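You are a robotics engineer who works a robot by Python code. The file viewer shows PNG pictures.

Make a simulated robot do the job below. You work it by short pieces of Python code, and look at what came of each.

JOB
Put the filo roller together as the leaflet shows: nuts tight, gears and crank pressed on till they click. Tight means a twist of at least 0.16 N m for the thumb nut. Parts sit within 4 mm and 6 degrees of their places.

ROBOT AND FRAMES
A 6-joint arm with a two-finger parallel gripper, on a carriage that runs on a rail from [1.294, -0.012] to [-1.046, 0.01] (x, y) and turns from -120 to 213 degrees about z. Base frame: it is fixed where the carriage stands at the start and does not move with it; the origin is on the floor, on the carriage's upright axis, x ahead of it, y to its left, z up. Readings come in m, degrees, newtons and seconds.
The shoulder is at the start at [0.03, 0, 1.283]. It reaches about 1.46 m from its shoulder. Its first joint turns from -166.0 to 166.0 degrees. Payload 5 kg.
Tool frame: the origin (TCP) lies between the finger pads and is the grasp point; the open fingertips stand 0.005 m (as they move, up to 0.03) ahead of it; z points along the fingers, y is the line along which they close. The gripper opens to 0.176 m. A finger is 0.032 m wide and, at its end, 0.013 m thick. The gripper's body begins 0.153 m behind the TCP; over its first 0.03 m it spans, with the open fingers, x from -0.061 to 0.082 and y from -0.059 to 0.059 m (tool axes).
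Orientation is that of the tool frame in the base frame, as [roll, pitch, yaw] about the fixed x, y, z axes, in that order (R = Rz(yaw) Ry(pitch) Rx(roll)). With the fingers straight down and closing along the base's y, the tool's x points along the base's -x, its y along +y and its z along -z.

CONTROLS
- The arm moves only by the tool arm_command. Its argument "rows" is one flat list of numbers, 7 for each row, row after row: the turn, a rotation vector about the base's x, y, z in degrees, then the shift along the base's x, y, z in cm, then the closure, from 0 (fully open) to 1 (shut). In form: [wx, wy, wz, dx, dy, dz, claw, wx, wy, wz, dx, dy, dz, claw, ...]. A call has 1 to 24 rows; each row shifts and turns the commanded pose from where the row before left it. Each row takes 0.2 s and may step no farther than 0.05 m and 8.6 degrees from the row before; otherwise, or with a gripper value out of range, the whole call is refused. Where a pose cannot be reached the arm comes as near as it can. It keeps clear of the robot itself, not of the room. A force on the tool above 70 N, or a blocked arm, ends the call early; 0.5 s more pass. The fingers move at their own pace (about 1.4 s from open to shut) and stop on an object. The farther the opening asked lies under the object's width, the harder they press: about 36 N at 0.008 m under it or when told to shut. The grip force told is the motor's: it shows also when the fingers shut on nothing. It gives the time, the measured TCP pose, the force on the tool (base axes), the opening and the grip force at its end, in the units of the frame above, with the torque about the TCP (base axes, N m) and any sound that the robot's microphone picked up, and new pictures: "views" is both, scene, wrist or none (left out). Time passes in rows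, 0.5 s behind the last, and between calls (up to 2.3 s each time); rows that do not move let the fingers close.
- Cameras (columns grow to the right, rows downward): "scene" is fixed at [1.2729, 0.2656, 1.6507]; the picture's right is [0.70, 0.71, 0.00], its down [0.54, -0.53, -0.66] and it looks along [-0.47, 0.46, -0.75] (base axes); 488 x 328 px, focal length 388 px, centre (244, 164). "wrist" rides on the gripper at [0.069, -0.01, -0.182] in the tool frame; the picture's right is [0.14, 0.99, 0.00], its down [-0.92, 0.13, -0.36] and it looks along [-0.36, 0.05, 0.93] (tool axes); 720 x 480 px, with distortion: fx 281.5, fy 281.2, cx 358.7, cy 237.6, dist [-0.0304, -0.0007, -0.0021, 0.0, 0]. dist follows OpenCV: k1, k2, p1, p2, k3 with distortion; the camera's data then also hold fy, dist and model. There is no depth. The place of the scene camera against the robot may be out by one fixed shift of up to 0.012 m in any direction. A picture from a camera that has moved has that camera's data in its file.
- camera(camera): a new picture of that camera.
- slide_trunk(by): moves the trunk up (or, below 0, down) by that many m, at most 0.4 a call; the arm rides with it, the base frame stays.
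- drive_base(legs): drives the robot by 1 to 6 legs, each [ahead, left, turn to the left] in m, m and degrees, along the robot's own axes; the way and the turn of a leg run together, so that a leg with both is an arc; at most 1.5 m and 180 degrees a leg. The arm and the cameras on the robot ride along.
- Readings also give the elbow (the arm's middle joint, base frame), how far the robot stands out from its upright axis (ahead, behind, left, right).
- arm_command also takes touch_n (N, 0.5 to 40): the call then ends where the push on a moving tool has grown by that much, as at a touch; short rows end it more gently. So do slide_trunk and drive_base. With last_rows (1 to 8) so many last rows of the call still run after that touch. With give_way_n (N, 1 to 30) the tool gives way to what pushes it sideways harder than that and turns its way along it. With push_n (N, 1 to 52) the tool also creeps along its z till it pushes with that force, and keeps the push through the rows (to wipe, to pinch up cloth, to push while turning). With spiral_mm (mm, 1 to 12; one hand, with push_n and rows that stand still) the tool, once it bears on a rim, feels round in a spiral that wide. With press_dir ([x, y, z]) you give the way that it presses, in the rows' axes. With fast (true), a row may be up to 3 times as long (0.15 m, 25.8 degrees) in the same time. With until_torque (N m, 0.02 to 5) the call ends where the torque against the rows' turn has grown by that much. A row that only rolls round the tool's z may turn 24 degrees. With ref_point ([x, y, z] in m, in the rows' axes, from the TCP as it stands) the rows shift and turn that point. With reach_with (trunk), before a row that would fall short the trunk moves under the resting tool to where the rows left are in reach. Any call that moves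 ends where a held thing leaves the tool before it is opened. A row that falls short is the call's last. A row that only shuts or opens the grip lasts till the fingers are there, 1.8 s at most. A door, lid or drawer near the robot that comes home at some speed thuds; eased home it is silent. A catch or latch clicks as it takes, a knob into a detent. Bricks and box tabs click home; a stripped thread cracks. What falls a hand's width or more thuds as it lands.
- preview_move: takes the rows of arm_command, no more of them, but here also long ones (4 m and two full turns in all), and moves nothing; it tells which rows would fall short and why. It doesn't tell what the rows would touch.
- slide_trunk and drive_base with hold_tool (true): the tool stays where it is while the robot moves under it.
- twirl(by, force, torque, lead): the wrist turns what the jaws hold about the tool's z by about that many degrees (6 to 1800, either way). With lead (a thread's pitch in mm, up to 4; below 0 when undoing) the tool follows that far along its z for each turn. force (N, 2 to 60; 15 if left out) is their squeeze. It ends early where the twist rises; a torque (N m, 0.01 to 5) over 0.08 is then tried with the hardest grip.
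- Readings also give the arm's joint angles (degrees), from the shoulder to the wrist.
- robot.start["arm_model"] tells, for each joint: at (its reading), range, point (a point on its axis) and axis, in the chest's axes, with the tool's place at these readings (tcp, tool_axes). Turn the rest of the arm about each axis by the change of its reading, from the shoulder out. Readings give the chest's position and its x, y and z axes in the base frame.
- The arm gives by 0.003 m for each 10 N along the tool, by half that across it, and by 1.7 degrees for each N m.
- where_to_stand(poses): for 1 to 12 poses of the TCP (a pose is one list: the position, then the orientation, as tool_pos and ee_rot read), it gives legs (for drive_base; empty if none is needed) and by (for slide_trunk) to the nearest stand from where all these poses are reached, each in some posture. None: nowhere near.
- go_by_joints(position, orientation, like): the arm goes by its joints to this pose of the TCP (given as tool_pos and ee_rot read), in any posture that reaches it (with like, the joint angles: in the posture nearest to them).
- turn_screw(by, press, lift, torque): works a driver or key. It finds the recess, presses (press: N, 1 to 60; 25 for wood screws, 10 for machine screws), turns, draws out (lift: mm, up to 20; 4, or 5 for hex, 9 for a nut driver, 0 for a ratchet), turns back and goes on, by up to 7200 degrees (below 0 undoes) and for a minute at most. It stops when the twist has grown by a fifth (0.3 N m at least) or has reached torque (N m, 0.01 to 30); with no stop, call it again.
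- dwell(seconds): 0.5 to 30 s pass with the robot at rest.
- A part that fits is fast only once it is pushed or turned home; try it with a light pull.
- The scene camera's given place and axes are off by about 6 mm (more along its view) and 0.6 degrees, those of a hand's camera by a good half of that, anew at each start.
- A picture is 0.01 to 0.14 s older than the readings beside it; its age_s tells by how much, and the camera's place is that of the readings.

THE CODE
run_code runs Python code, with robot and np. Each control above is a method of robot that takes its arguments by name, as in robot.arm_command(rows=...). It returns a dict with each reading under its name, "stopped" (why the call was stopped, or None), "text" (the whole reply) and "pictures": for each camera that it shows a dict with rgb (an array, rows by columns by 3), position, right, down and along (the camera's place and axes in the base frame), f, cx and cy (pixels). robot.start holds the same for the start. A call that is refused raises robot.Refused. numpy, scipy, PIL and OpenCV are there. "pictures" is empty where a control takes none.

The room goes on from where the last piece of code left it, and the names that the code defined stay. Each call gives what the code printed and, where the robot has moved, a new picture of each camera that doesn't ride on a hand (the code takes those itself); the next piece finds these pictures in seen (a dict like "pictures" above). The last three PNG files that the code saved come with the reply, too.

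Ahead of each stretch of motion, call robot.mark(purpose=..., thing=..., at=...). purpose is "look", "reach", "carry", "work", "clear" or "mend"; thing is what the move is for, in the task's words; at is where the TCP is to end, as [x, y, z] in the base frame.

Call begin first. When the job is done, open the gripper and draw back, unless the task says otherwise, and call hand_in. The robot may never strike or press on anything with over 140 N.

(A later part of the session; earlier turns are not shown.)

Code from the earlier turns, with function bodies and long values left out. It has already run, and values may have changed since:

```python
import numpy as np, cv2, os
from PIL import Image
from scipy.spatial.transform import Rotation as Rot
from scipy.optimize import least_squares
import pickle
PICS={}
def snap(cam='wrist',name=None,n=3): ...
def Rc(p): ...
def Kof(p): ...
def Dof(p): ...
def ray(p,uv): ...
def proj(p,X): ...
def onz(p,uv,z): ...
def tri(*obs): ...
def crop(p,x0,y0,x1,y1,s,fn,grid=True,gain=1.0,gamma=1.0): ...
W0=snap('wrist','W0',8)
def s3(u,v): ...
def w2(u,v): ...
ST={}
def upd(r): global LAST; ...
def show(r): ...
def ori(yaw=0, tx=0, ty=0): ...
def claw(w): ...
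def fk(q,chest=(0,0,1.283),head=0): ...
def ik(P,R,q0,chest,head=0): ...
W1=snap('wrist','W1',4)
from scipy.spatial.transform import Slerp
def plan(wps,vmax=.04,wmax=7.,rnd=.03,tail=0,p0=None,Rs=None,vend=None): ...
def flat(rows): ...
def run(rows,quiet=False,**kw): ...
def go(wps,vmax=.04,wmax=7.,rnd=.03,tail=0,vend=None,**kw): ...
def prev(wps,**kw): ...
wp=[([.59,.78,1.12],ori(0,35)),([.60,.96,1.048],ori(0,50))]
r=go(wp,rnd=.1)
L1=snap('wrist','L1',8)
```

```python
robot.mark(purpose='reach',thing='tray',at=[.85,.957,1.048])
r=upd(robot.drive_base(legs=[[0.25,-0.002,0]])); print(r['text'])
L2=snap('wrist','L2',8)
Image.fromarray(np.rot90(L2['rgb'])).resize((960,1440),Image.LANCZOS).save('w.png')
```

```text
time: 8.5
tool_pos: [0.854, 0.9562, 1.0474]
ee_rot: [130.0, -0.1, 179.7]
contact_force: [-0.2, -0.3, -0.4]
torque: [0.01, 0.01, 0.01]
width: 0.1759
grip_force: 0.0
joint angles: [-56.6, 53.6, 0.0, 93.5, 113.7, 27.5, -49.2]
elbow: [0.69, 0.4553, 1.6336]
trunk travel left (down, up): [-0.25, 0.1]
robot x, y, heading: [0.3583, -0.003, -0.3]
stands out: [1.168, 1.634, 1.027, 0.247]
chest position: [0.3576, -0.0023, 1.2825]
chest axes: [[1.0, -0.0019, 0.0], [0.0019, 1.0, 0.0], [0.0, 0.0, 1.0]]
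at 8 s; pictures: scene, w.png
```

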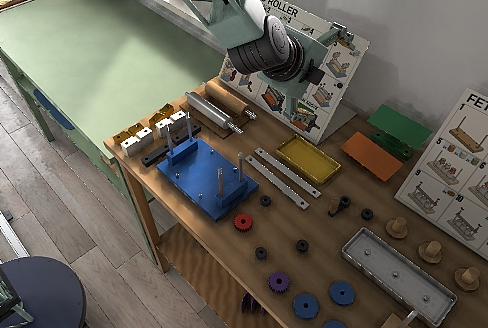

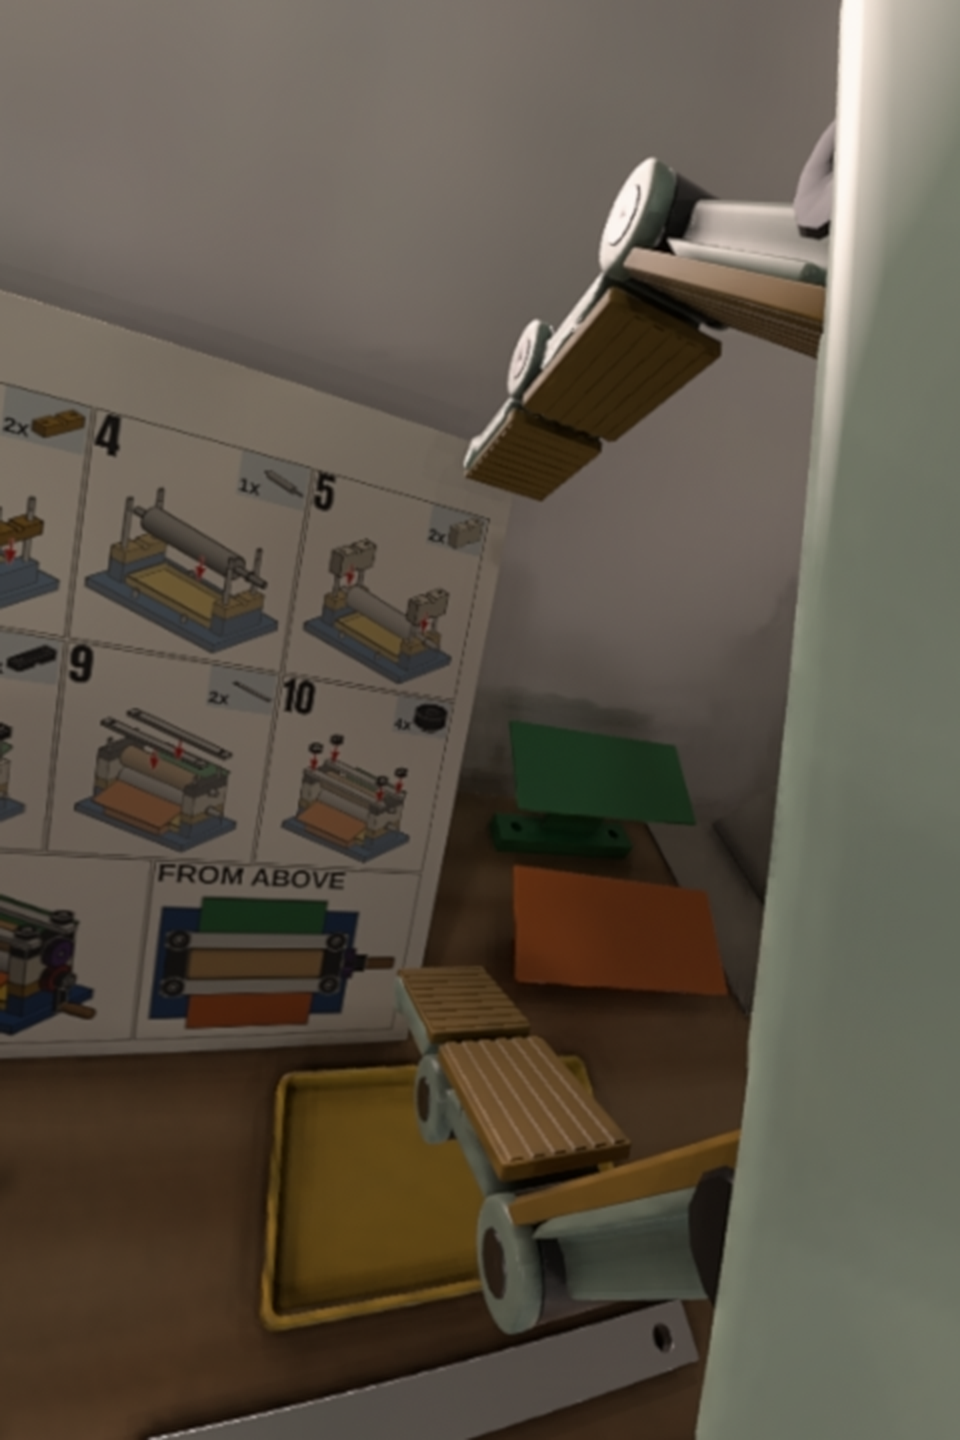

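```python
def plane_img(p,O,ex,ey,w,h,res,gain=1.,gamma=1.):
    us,vs=np.meshgrid(np.arange(int(w/res)),np.arange(int(h/res)))
    X=np.array(O)+us[...,None]*res*np.array(ex)+vs[...,None]*res*np.array(ey)
    Xc=(X-p['position'])@Rc(p).T; x=Xc[...,0]/Xc[...,2];y=Xc[...,1]/Xc[...,2];r2=x*x+y*y;d=Dof(p)
    k=1+d[0]*r2+d[1]*r2*r2; xd=x*k+2*d[2]*x*y+d[3]*(r2+2*x*x);yd=y*k+d[2]*(r2+2*y*y)+2*d[3]*x*y
    K=Kof(p); im=cv2.remap(p['rgb'].astype(np.float32),(K[0,0]*xd+K[0,2]).astype(np.float32),(K[1,1]*yd+K[1,2]).astype(np.float32),cv2.INTER_CUBIC)
    return (np.clip(im/255*gain,0,1)**gamma*255).astype(np.uint8)
ey=np.array([0,-.49,-.872]);O=np.array([.45,1.098,1.121])
def sharp(im,s=5,a=1.): return np.clip(im*(1+a)-a*cv2.GaussianBlur(im.astype(np.float32),(0,0),s),0,255).astype(np.uint8)
Image.fromarray(sharp(plane_img(L1,O+ey*.03,[1,0,0],ey,.27,.19,.00018,2.0))).save('a.png')
Image.fromarray(sharp(plane_img(L1,O+ey*.2,[1,0,0],ey,.27,.11,.00018,2.0))).save('b.png')
Image.fromarray(sharp(plane_img(L2,O+[.19,0,0]+ey*.03,[1,0,0],ey,.25,.28,.0002,2.2))).save('c.png')
```

```text
at 8 s; pictures: a.png, b.png, c.png
```

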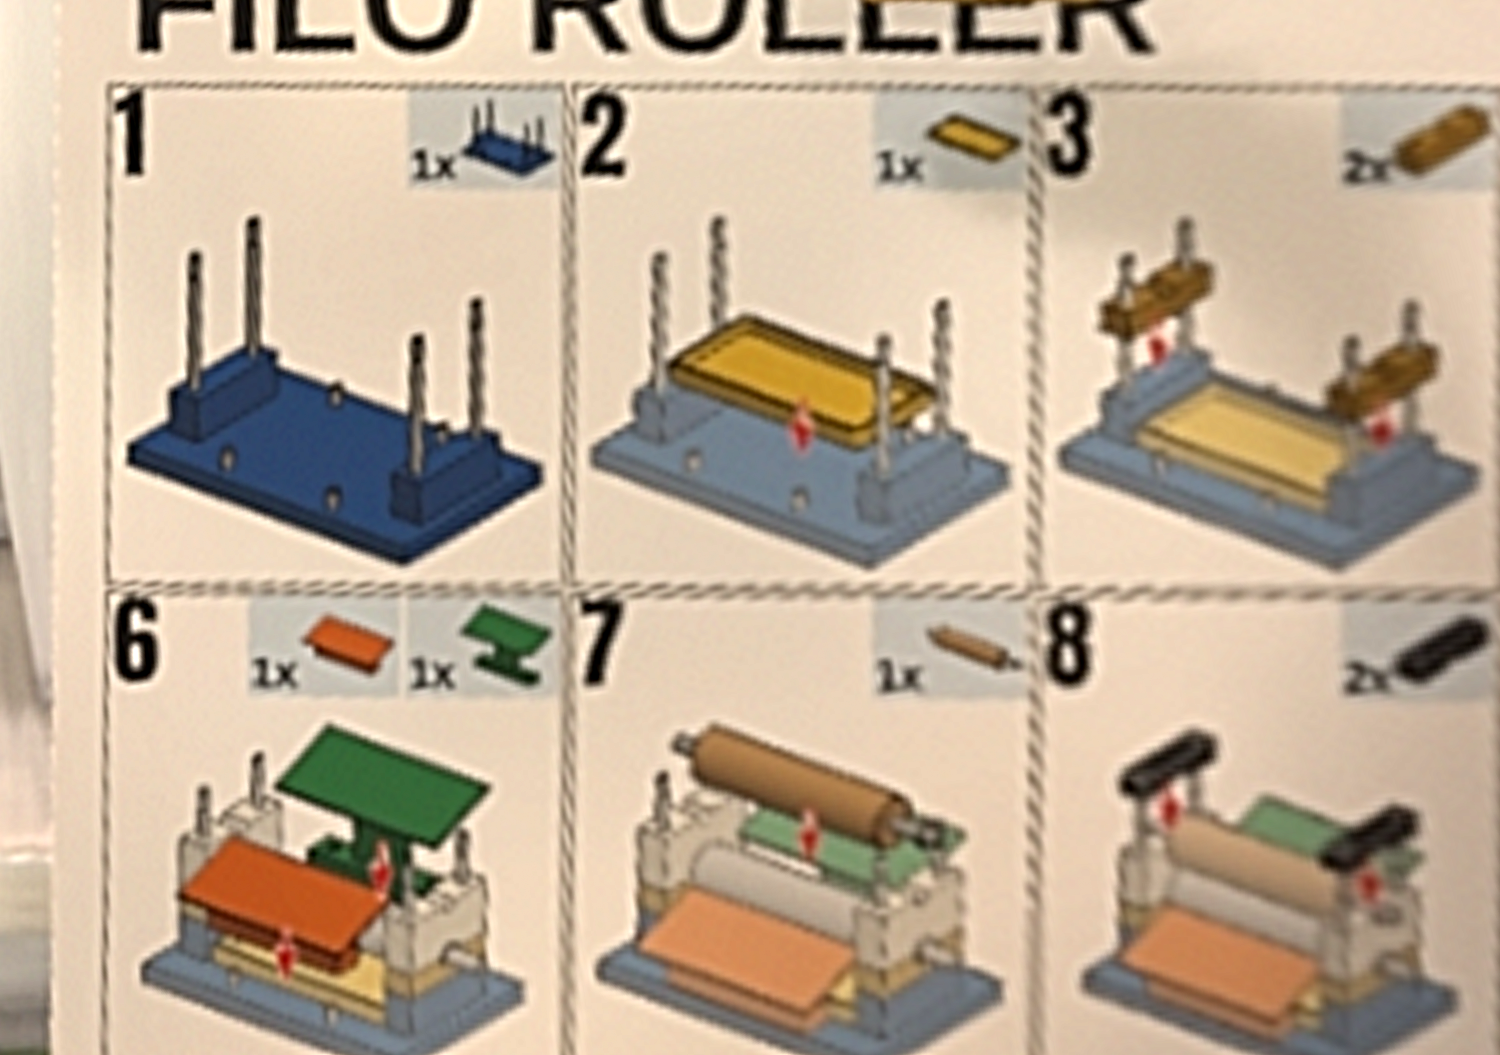

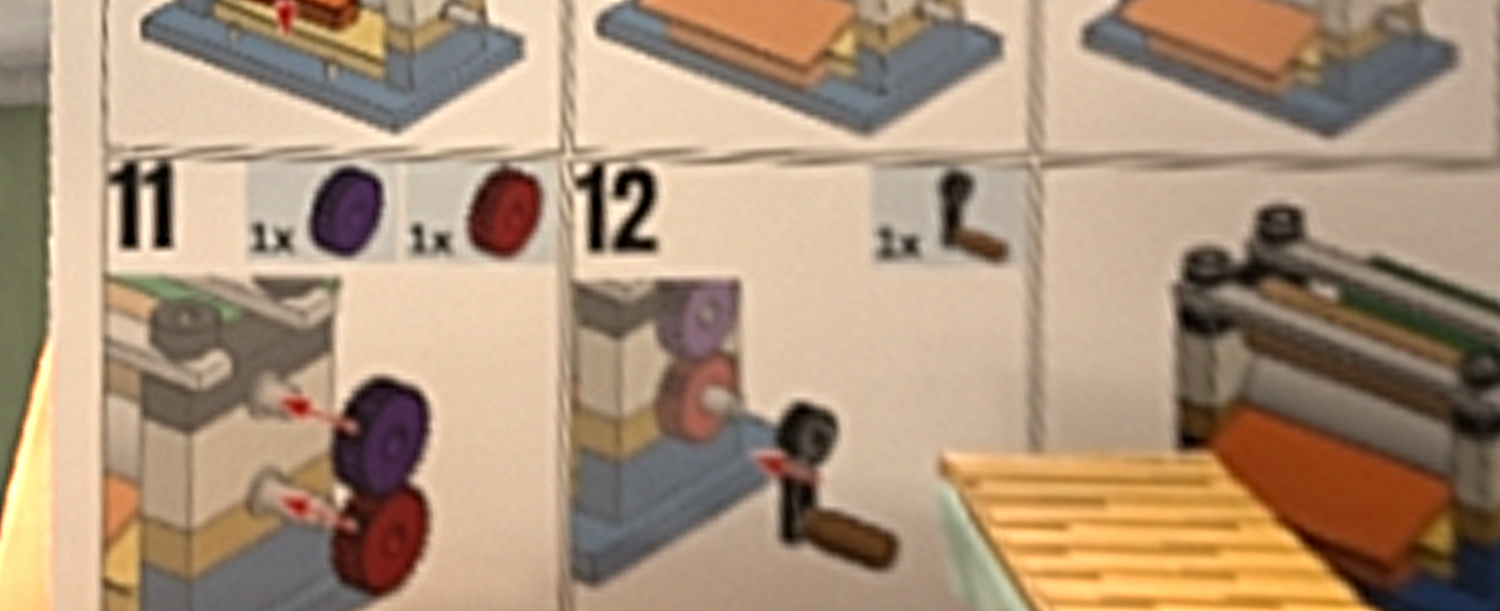

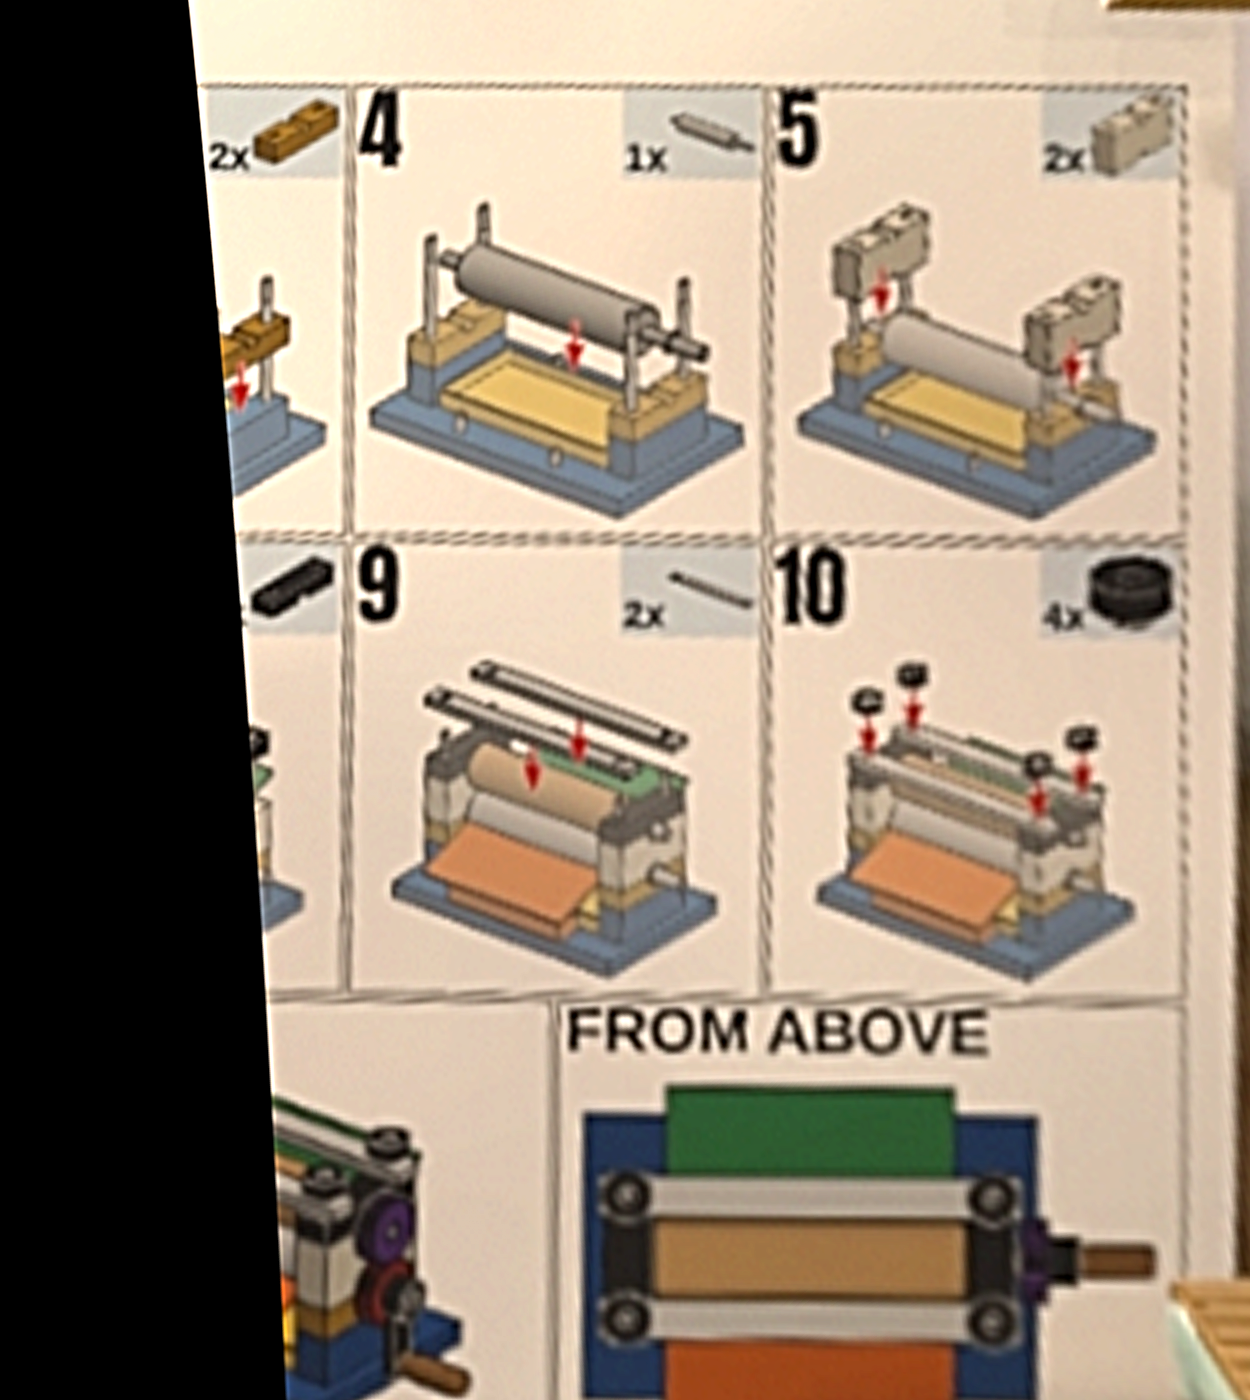

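```python
_snap=snap
def snap(cam='wrist',name=None,n=4):
    p=_snap(cam,None,n); p['tp']=ST['p'].copy(); p['tR']=ST['R'].as_matrix(); p['w']=ST['w']
    if name: PICS[name]=p; pickle.dump(PICS,open('pics.pkl','wb'))
    return p
def big(p,fn='w.png',gain=1.3,gamma=.85): crop(p,0,0,720,420,2,fn,True,gain,gamma)
robot.mark(purpose='reach',thing='tray',at=[.885,.865,.99])
r=go([([.885,.865,.99],ori(0),claw(.115))],tail=0)
T1=snap('wrist','T1'); big(T1)
for tgt in ([.48,.58,.88],[.75,.63,1.05],[.66,.63,1.05],[.66,.63,.92]):
    d=(np.array(tgt)-ST['p'])*100
    print(tgt,robot.preview_move(rows=[0,0,0,*d,.5])['text'])
```

```text
t 11.7 stop None pos [0.8868, 0.8636, 0.9904] rot [-179.9, -0.3, -179.9] F [0.3, 0.9, -1.2] T [-0.03, -0.01, 0.01] w 0.1151 g 0.1 J [-60.2, 61.0, 0.0, 64.3, 0.1, 54.8, 60.0]
   | joints allow a turn about the tool's z of: [110.0, -230.0]
[0.48, 0.58, 0.88] every row is in reach
[0.75, 0.63, 1.05] every row is in reach
[0.66, 0.63, 1.05] every row is in reach
[0.66, 0.63, 0.92] every row is in reach
at 12 s; pictures: scene, w.png
```

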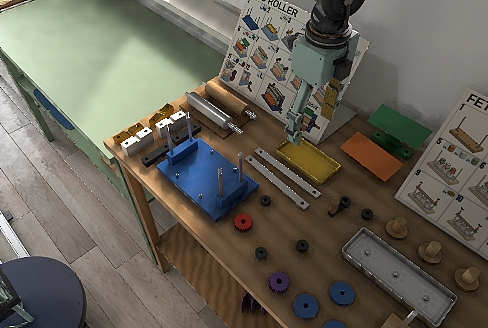

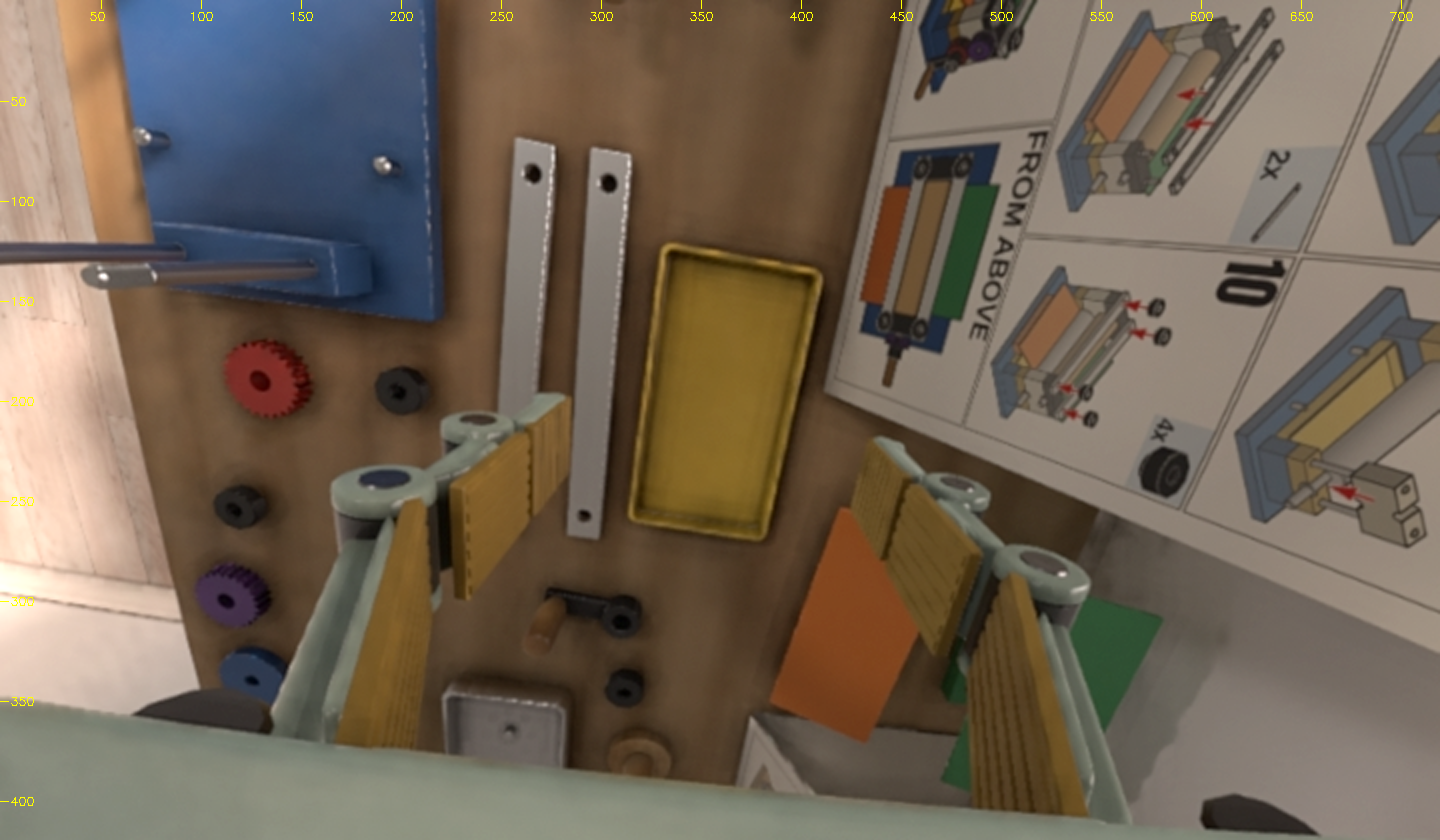

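```python
crop(T1,20,40,230,220,7,'a.png',True,1.4,.8)
crop(T1,235,55,455,285,6,'b.png',True,1.4,.8)
crop(W0,350,200,530,400,7,'c.png',True,1.4,.8)
```

```text
at 12 s; pictures: a.png, b.png, c.png
```

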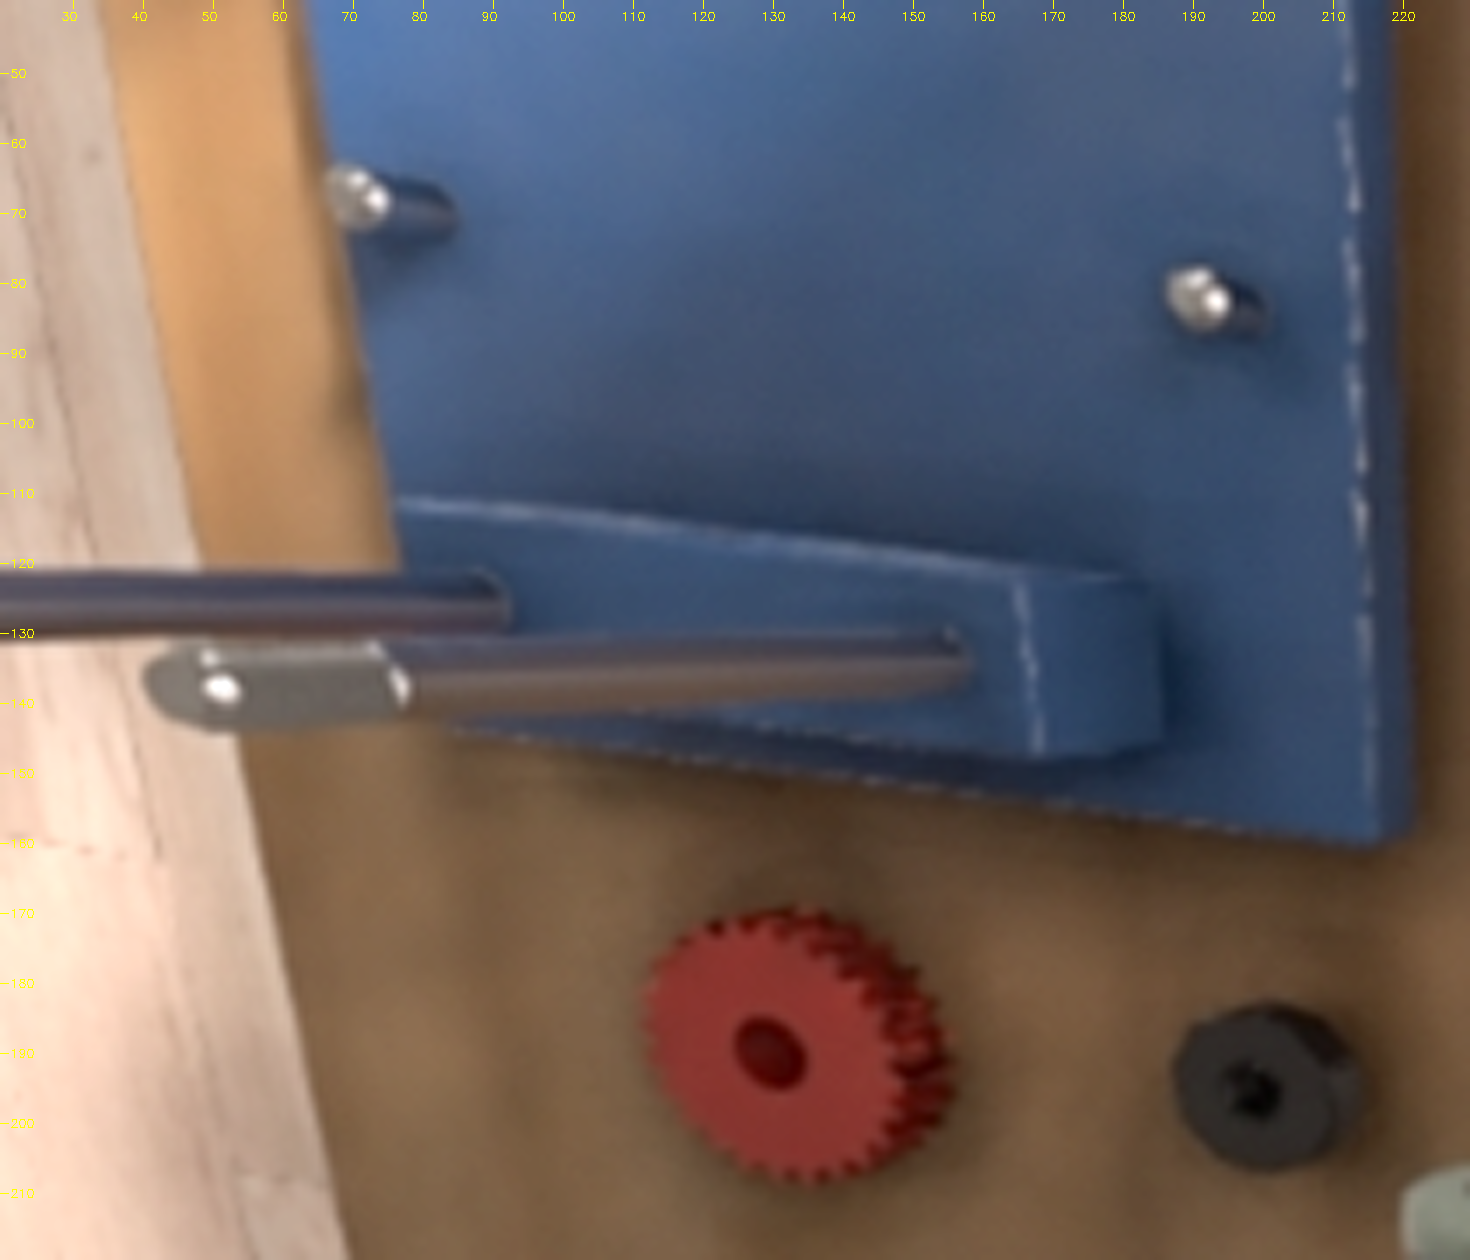

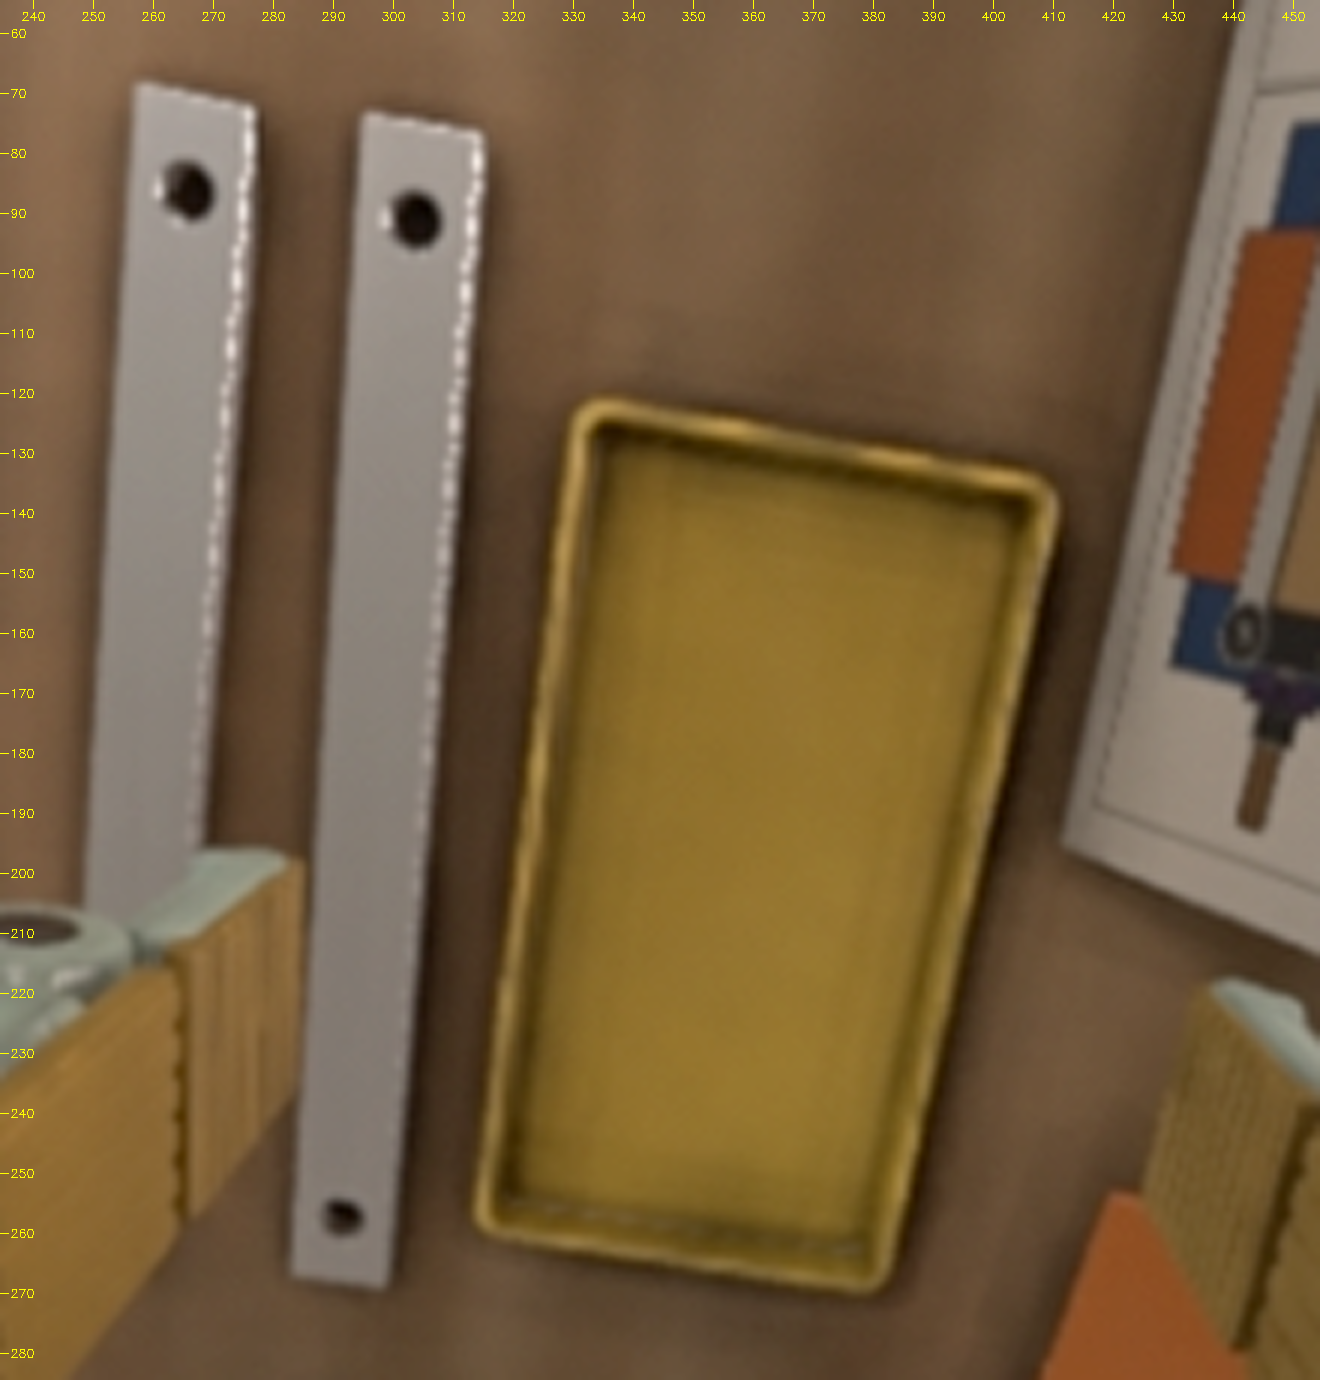

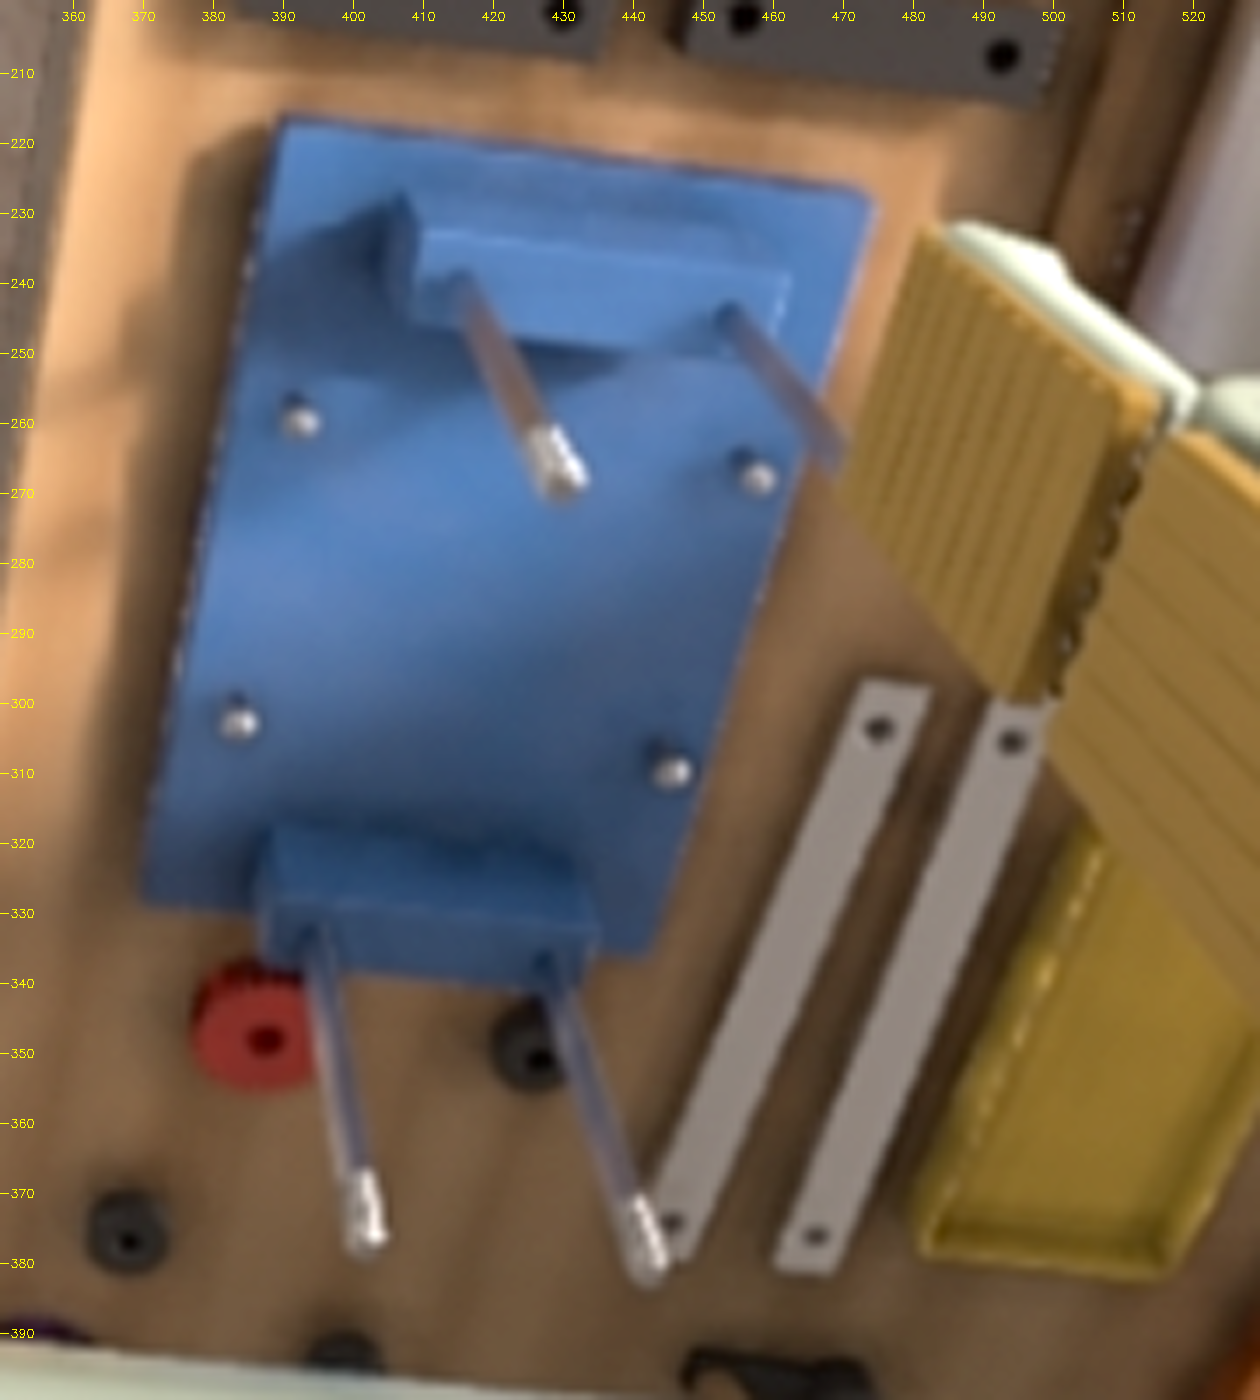

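```python
def setp(n,pos,rot,w): PICS[n]['tp']=np.array(pos);PICS[n]['tR']=Rot.from_euler('xyz',rot,degrees=True).as_matrix();PICS[n]['w']=w
setp('W0',[0.5715,0.4917,1.1358],[-180,0,-180],.1759);setp('W1',[0.573,0.4939,1.1362],[-180,.1,-179.9],.1759)
setp('L1',[0.5996,0.9579,1.0487],[130,0,180],.1759);setp('L2',[0.854,0.9562,1.0474],[130,-.1,179.7],.1759)
for n in ['W0','W1','L1','L2','T1']:
    p=PICS[n]; print(n,(p['tR'].T@(p['position']-p['tp'])*1000).round(1),Rot.from_matrix(p['tR'].T@Rc(p).T).as_euler('xyz',degrees=True).round(2))
crop(T1,200,180,520,340,4,'a.png',True,1.4,.8)
crop(W0,190,180,600,330,3.5,'b.png',True,1.2,.8)
```

```text
W0 [  67.1   -9.1 -180.6] [-2.127e+01 -4.000e-02  8.205e+01]
W1 [  69.5   -9.7 -181.4] [-2.126e+01 -1.000e-02  8.197e+01]
L1 [  67.5  -10.  -181.5] [-2.116e+01 -1.000e-02  8.211e+01]
L2 [  67.6  -10.7 -182.2] [-21.16  -0.09  81.97]
T1 [  70.6   -9.7 -181.9] [-21.45  -0.    82.06]
at 12 s; pictures: a.png, b.png
```

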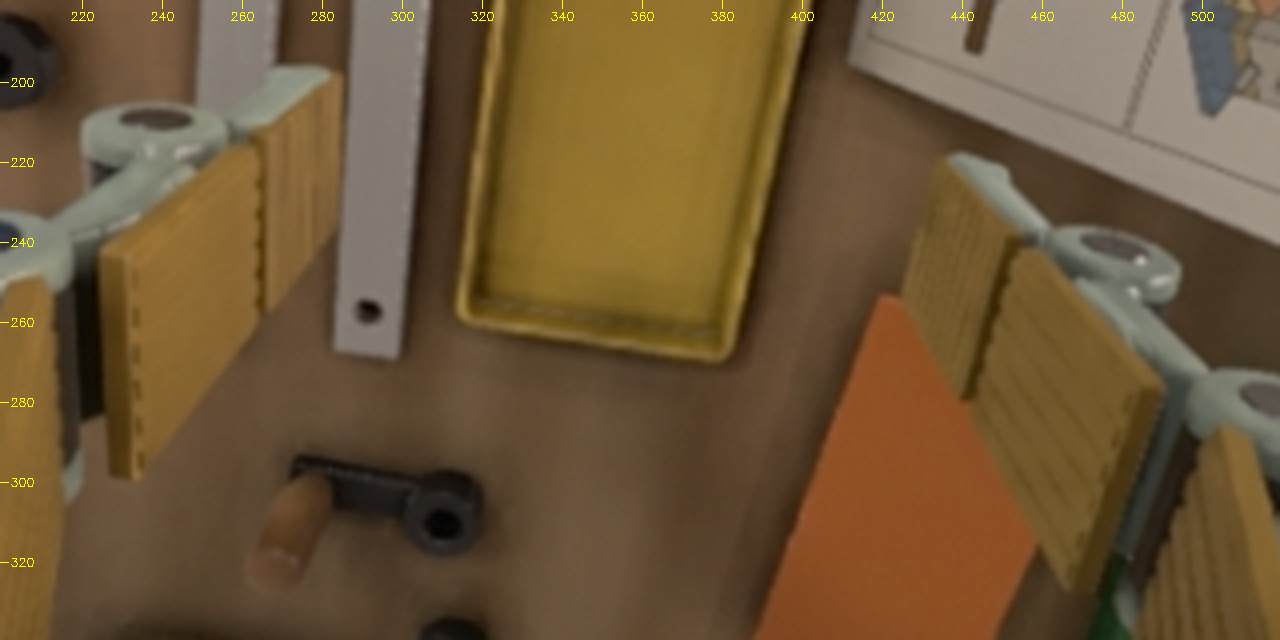

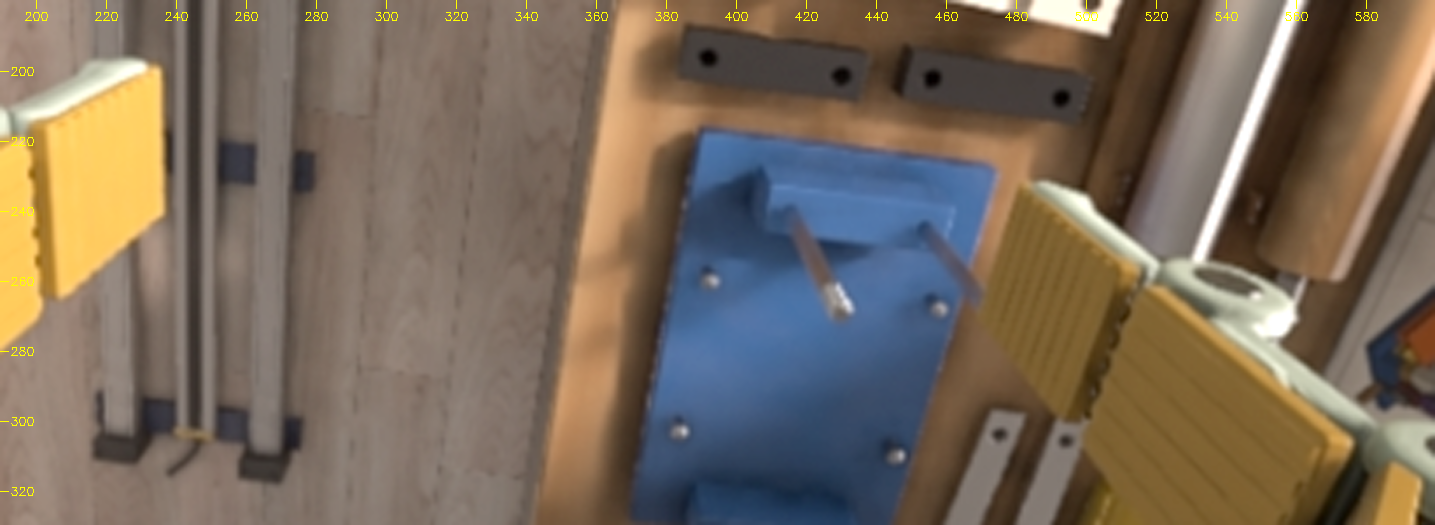

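```python
MR0=Rot.from_euler('xyz',[-21.26,-.03,82.03],degrees=True); MP0=np.array([.0686,-.0099,-.1816])
OBS={}   # (pic,point)->(u,v,sigma)
def ob(pic,sig=.5,**pts):
    for k,v in pts.items(): OBS[(pic,k)]=(v[0],v[1],sig)
def cv(x0,y0,s): return lambda u,v:(x0+(u+.5)/s-.5,y0+(v+.5)/s-.5)
a=cv(20,40,7);b=cv(235,55,6);c=cv(350,200,7)
ob('T1',red=a(771,1053),nutA=a(1252,1091),pinFR=a(356,197),pinBR=a(1196,298),sA0=b(185,191),sB0=b(413,220),sB1=b(342,1216),baseBR=a(1376,843))
ob('T1',1.,tipBR=a(195,688),footBR=a(938,662),footFR=a(480,600),trayFR=b(485,1228),trayBR=b(878,1287),trayFL=b(585,405),trayBL=b(1050,482),nutB=(119.5,254),purple=(113,300.3),crank=(310.3,310.5))
ob('W0',red=c(265,1040),nutA=c(539,1058),pinFR=c(238,722),pinBR=c(671,772),sA0=c(879,728),sB0=c(1011,741),sB1=c(817,1236),nutB=c(128,1240),pinFL=c(302,421),pinBL=c(758,477))
ob('W0',1.,baseBR=c(645,957),tipBR=c(648,1266),tipFR=c(364,1240),tipFL=c(563,478),footBR=c(551,968),footFR=c(317,940),footFL=c(457,290),footBL=c(728,317),trayFR=c(925,1252),trayBR=c(1168,1276),baseFL=c(284,119),baseBL=c(872,202),baseFR=c(141,902))
s=cv(100,70,7)
ob('S0',.6,red=s(1001,1058),nutA=s(1156,909),pinFR=s(703,878),pinBR=s(946,690),pinFL=s(541,735),pinBL=s(783,569),sA0=s(1056,627),sB0=s(1126,574),tipBR=s(982,590),tipFR=s(838,700),footBR=s(987,775),footFR=s(850,878),footFL=s(503,582),footBL=s(637,495),baseBR=s(1112,797),baseFR=s(810,1045),baseFL=s(393,670),baseBL=s(692,472))
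ob('S0',.8,nutB=s3(783,757),purple=s3(837,845),crank=cv(320,90,8)(204,878),sB1=s3(943,577),trayFR=s3(960,555),trayBR=s3(1026,497),trayFL=s3(828,452),trayBL=s3(889,400))
def l2(u,v): return ((1439-v+.5)/2-.5,(u+.5)/2-.5)
ob('L2',1.,trayFL=l2(268,1326),trayBL=l2(283,1074),sB1=l2(661,1337),trayBR=l2(585,1058))
# leaflet matches through rectified views
O2=np.array([.44,1.098,1.121]);res=.0005
rect={n:cv2.cvtColor(plane_img(PICS[n],O2,[1,0,0],ey,.45,.31,res,1.6),cv2.COLOR_RGB2GRAY) for n in['W0','L1','L2','T1']}
def X_of(u,v): return O2+u*res*np.array([1,0,0])+v*res*ey
k=0
for ref in['L1','L2']:
    fs=cv2.goodFeaturesToTrack(cv2.GaussianBlur(rect[ref],(0,0),2),70,.03,40,blockSize=15)[:,0].astype(int)
    for u,v in fs:
        if min(u,v)<40 or u>860 or v>580: continue
        T=rect[ref][v-20:v+21,u-20:u+21]
        if T.min()==0: continue
        got={}
        for n in rect:
            if n==ref: continue
            m=cv2.matchTemplate(rect[n][v-38:v+39,u-38:u+39],T,cv2.TM_CCOEFF_NORMED);_,mx,_,(i,j)=cv2.minMaxLoc(m)
            if mx>.88 and 0<i<36 and 0<j<36:
                di=.5*(m[j,i-1]-m[j,i+1])/(m[j,i-1]-2*mx+m[j,i+1]);dj=.5*(m[j-1,i]-m[j+1,i])/(m[j-1,i]-2*mx+m[j+1,i])
                got[n]=proj(PICS[n],X_of(u+i-18+di,v+j-18+dj))
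        if got:
            got[ref]=proj(PICS[ref],X_of(u,v));k+=1
            for n in got: OBS[(n,'lf%d'%k)]=(*got[n],.5)
print(k)
def tool_prior(p):
    Rcam=Rot.from_matrix(Rc(p).T)*MR0.inv(); Pc=p['position']-Rcam.apply(MP0)
    return (Pc+p['tp'])/2,Rot.concatenate([Rcam,Rot.from_matrix(p['tR'])]).mean()
def pj(p,Rw,C,X):
    Xc=(X-C)@Rw;x=Xc[:,0]/Xc[:,2];y=Xc[:,1]/Xc[:,2];r2=x*x+y*y;d=Dof(p);k=1+d[0]*r2+d[1]*r2*r2
    K=Kof(p);return np.c_[K[0,0]*(x*k+2*d[2]*x*y)+K[0,2],K[1,1]*(y*k+d[2]*(r2+2*y*y))+K[1,2]]
PT={};CAL={'m':np.zeros(6),'s':np.zeros(6)};DP={}
TOBS=[] # (uv, tool point, sigma)
EXTRA=[]
def mount(m=None):
    m=CAL['m'] if m is None else m; return MP0+m[:3],Rot.from_rotvec(m[3:])*MR0
def campose(n,m,s_,dp):
    p=PICS[n]
    if n[0]=='S': return (Rot.from_rotvec(s_[3:]).as_matrix()@Rc(p).T),p['position']+s_[:3]
    if 'pri' not in p: p['pri']=tool_prior(p)
    tp,tR=p['pri'];tp=tp+dp[:3];tR=Rot.from_rotvec(dp[3:])*tR;mp,mR=mount(m)
    return (tR*mR).as_matrix(),tp+tR.apply(mp)
def cam(n):
    p=dict(PICS[n]);Rw,C=campose(n,CAL['m'],CAL['s'],DP.get(n,np.zeros(6)));p['right'],p['down'],p['along']=Rw.T;p['position']=C;return p
def toolpose(n):
    p=PICS[n]
    if 'pri' not in p: p['pri']=tool_prior(p)
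    dp=DP.get(n,np.zeros(6));return p['pri'][0]+dp[:3],Rot.from_rotvec(dp[3:])*p['pri'][1]
def toolcam(m=None):
    p=dict(PICS['W0']);mp,mR=mount(m);p['right'],p['down'],p['along']=mR.as_matrix().T;p['position']=mp;return p
def BA(verbose=True):
    from collections import Counter
    cnt=Counter(k for _,k in OBS);names=sorted(k for k in cnt if cnt[k]>1);ix={k:i for i,k in enumerate(names)}
    pics=sorted({n for n,k in OBS if k in ix});wp=[n for n in pics if n[0]!='S']
    for k in names:
        if k not in PT: PT[k]=tri(*[(cam(n),OBS[(n,k)][:2]) for n in pics if (n,k) in OBS])[0]
    G={n:(np.array([ix[k] for m_,k in OBS if m_==n and k in ix]),np.array([OBS[(m_,k)] for m_,k in OBS if m_==n and k in ix])) for n in pics}
    def un(x): return x[:6],x[6:12],{n:x[12+6*i:18+6*i] for i,n in enumerate(wp)},x[12+6*len(wp):].reshape(-1,3)
    def f(x):
        m,s_,dp,X=un(x);out=[]
        for n in pics:
            Rw,C=campose(n,m,s_,dp.get(n));i,o=G[n];e=(pj(PICS[n],Rw,C,X[i])-o[:,:2])/o[:,2:]
            out.append((e/(1+(e/2)**2)**.25).ravel())
        out+=[m[:3]/.003,m[3:]/.006,s_[:3]/.01,s_[3:]/.012]+[np.r_[d[:3]/.0006,d[3:]/.0012] for d in dp.values()]
        if TOBS:
            mp,mR=mount(m);out.append(((pj(PICS['W0'],mR.as_matrix(),mp,np.array([t[1] for t in TOBS]))-np.array([t[0] for t in TOBS]))/np.array([[t[2]] for t in TOBS])).ravel())
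        for g in EXTRA: out.append(np.atleast_1d(g(lambda k:X[ix[k]])))
        return np.concatenate(out)
    x0=np.r_[CAL['m'],CAL['s'],np.concatenate([DP.get(n,np.zeros(6)) for n in wp]),np.concatenate([PT[k] for k in names])]
    so=least_squares(f,x0,x_scale=.001,max_nfev=25);m,s_,dp,X=un(so.x);CAL['m']=m;CAL['s']=s_;DP.update(dp)
    for k in names: PT[k]=X[ix[k]]
    if verbose:
        sd=np.sqrt(np.diag(np.linalg.inv(so.jac.T@so.jac)))
        print('mount mm',(m[:3]*1e3).round(1),(sd[:3]*1e3).round(1),'deg',np.degrees(m[3:]).round(2),np.degrees(sd[3:6]).round(2));print('scene',(s_[:3]*1e3).round(1),np.degrees(s_[3:]).round(2))
        for n in pics:
            i,o=G[n];e=np.linalg.norm(np.atleast_2d(proj(cam(n),X[i]))-o[:,:2],axis=1)
            print(n,len(i),'rms %.2f'%np.sqrt(np.mean(e**2)),(DP[n][:3]*1e3).round(1) if n in DP else '',np.degrees(DP[n][3:]).round(2) if n in DP else '',[(names[j],round(float(v),1)) for j,v in zip(i,e) if v>1.3])
BA()
for k in PT:
    if not k.startswith('lf'): print(k,(PT[k]*1000).round(1))
print(proj(toolcam(),[[.016,-.088,.005],[-.016,-.088,.005],[.016,.088,.005],[-.016,.088,.005]]))
```

```text
46
mount mm [ 0.3  3.1 -5.9] [2.9 1.1 0.9] deg [ 0.03 -0.01  0.09] [0.16 0.12 0.09]
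scene [ 3.4 -0.7 -3. ] [-0.61 -0.24  0.21]
L1 21 rms 0.03 [-0.3 -0.  -0.1] [-0.    0.02 -0.  ] []
L2 29 rms 0.33 [ 0.1 -0.3  0.1] [-0.01  0.01 -0.01] [('trayBR', 1.6)]
S0 26 rms 0.45   [('trayFR', 1.5)]
T1 36 rms 0.33 [0.3 0.1 0.2] [-0.   -0.02 -0.  ] []
W0 58 rms 0.30 [-0.1  0.2 -0.2] [0.01 0.02 0.03] [('trayFR', 1.5)]
baseBL [634.7 703.9 867.8]
baseBR [869.5 707.7 866.7]
baseFL [634.3 557.1 865.6]
baseFR [870.  559.1 866.2]
crank [1050.   824.3  865.7]
footBL [657.1 662.3 901.4]
footBR [847.9 664.9 900.5]
footFL [658.5 597.8 903. ]
footFR [847.6 601.1 900. ]
nutA [912.5 684.9 864.6]
nutB [1004.4  575.6  861.5]
pinBL [707.5 691.  878. ]
pinBR [797.3 691.5 879.4]
pinFL [707.7 573.4 877.8]
pinFR [798.1 572.8 878.4]
purple [1077.8  554.3  861.6]
red [917.7 603.4 862.7]
sA0 [790.  756.3 857.2]
sB0 [789.3 795.3 857.1]
sB1 [979.1 793.8 857.2]
tipBR [848.  663.6 999. ]
tipFR [849.7 600.1 997.5]
trayBL [816.6 909.8 870.8]
trayBR [977.6 906.7 865. ]
trayFL [815.8 828.  859.9]
trayFR [975.5 824.  861.6]
[[232.83009199 192.33908852]
 [233.86862834 234.94926806]
 [478.42126163 225.27855019]
 [466.31133892 264.45945753]]
at 12 s; pictures: none, as the robot has not moved
```

```python
crop(L2,195,190,255,275,10,'a.png',True,2.0,.8)
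crop(L2,455,220,530,310,10,'b.png',True,2.0,.8)
im=np.hstack([np.array(Image.open('a.png'))[:850],np.array(Image.open('b.png'))[:850]]);Image.fromarray(im).save('a.png')
crop(T1,245,185,305,270,10,'b.png',True,1.5,.8)
crop(T1,405,205,475,290,10,'c.png',True,1.5,.8)
im=np.hstack([np.array(Image.open('b.png'))[:850],np.array(Image.open('c.png'))[:850]]);Image.fromarray(im).save('b.png');os.remove('c.png')
```

```text
at 12 s; pictures: a.png, b.png
```

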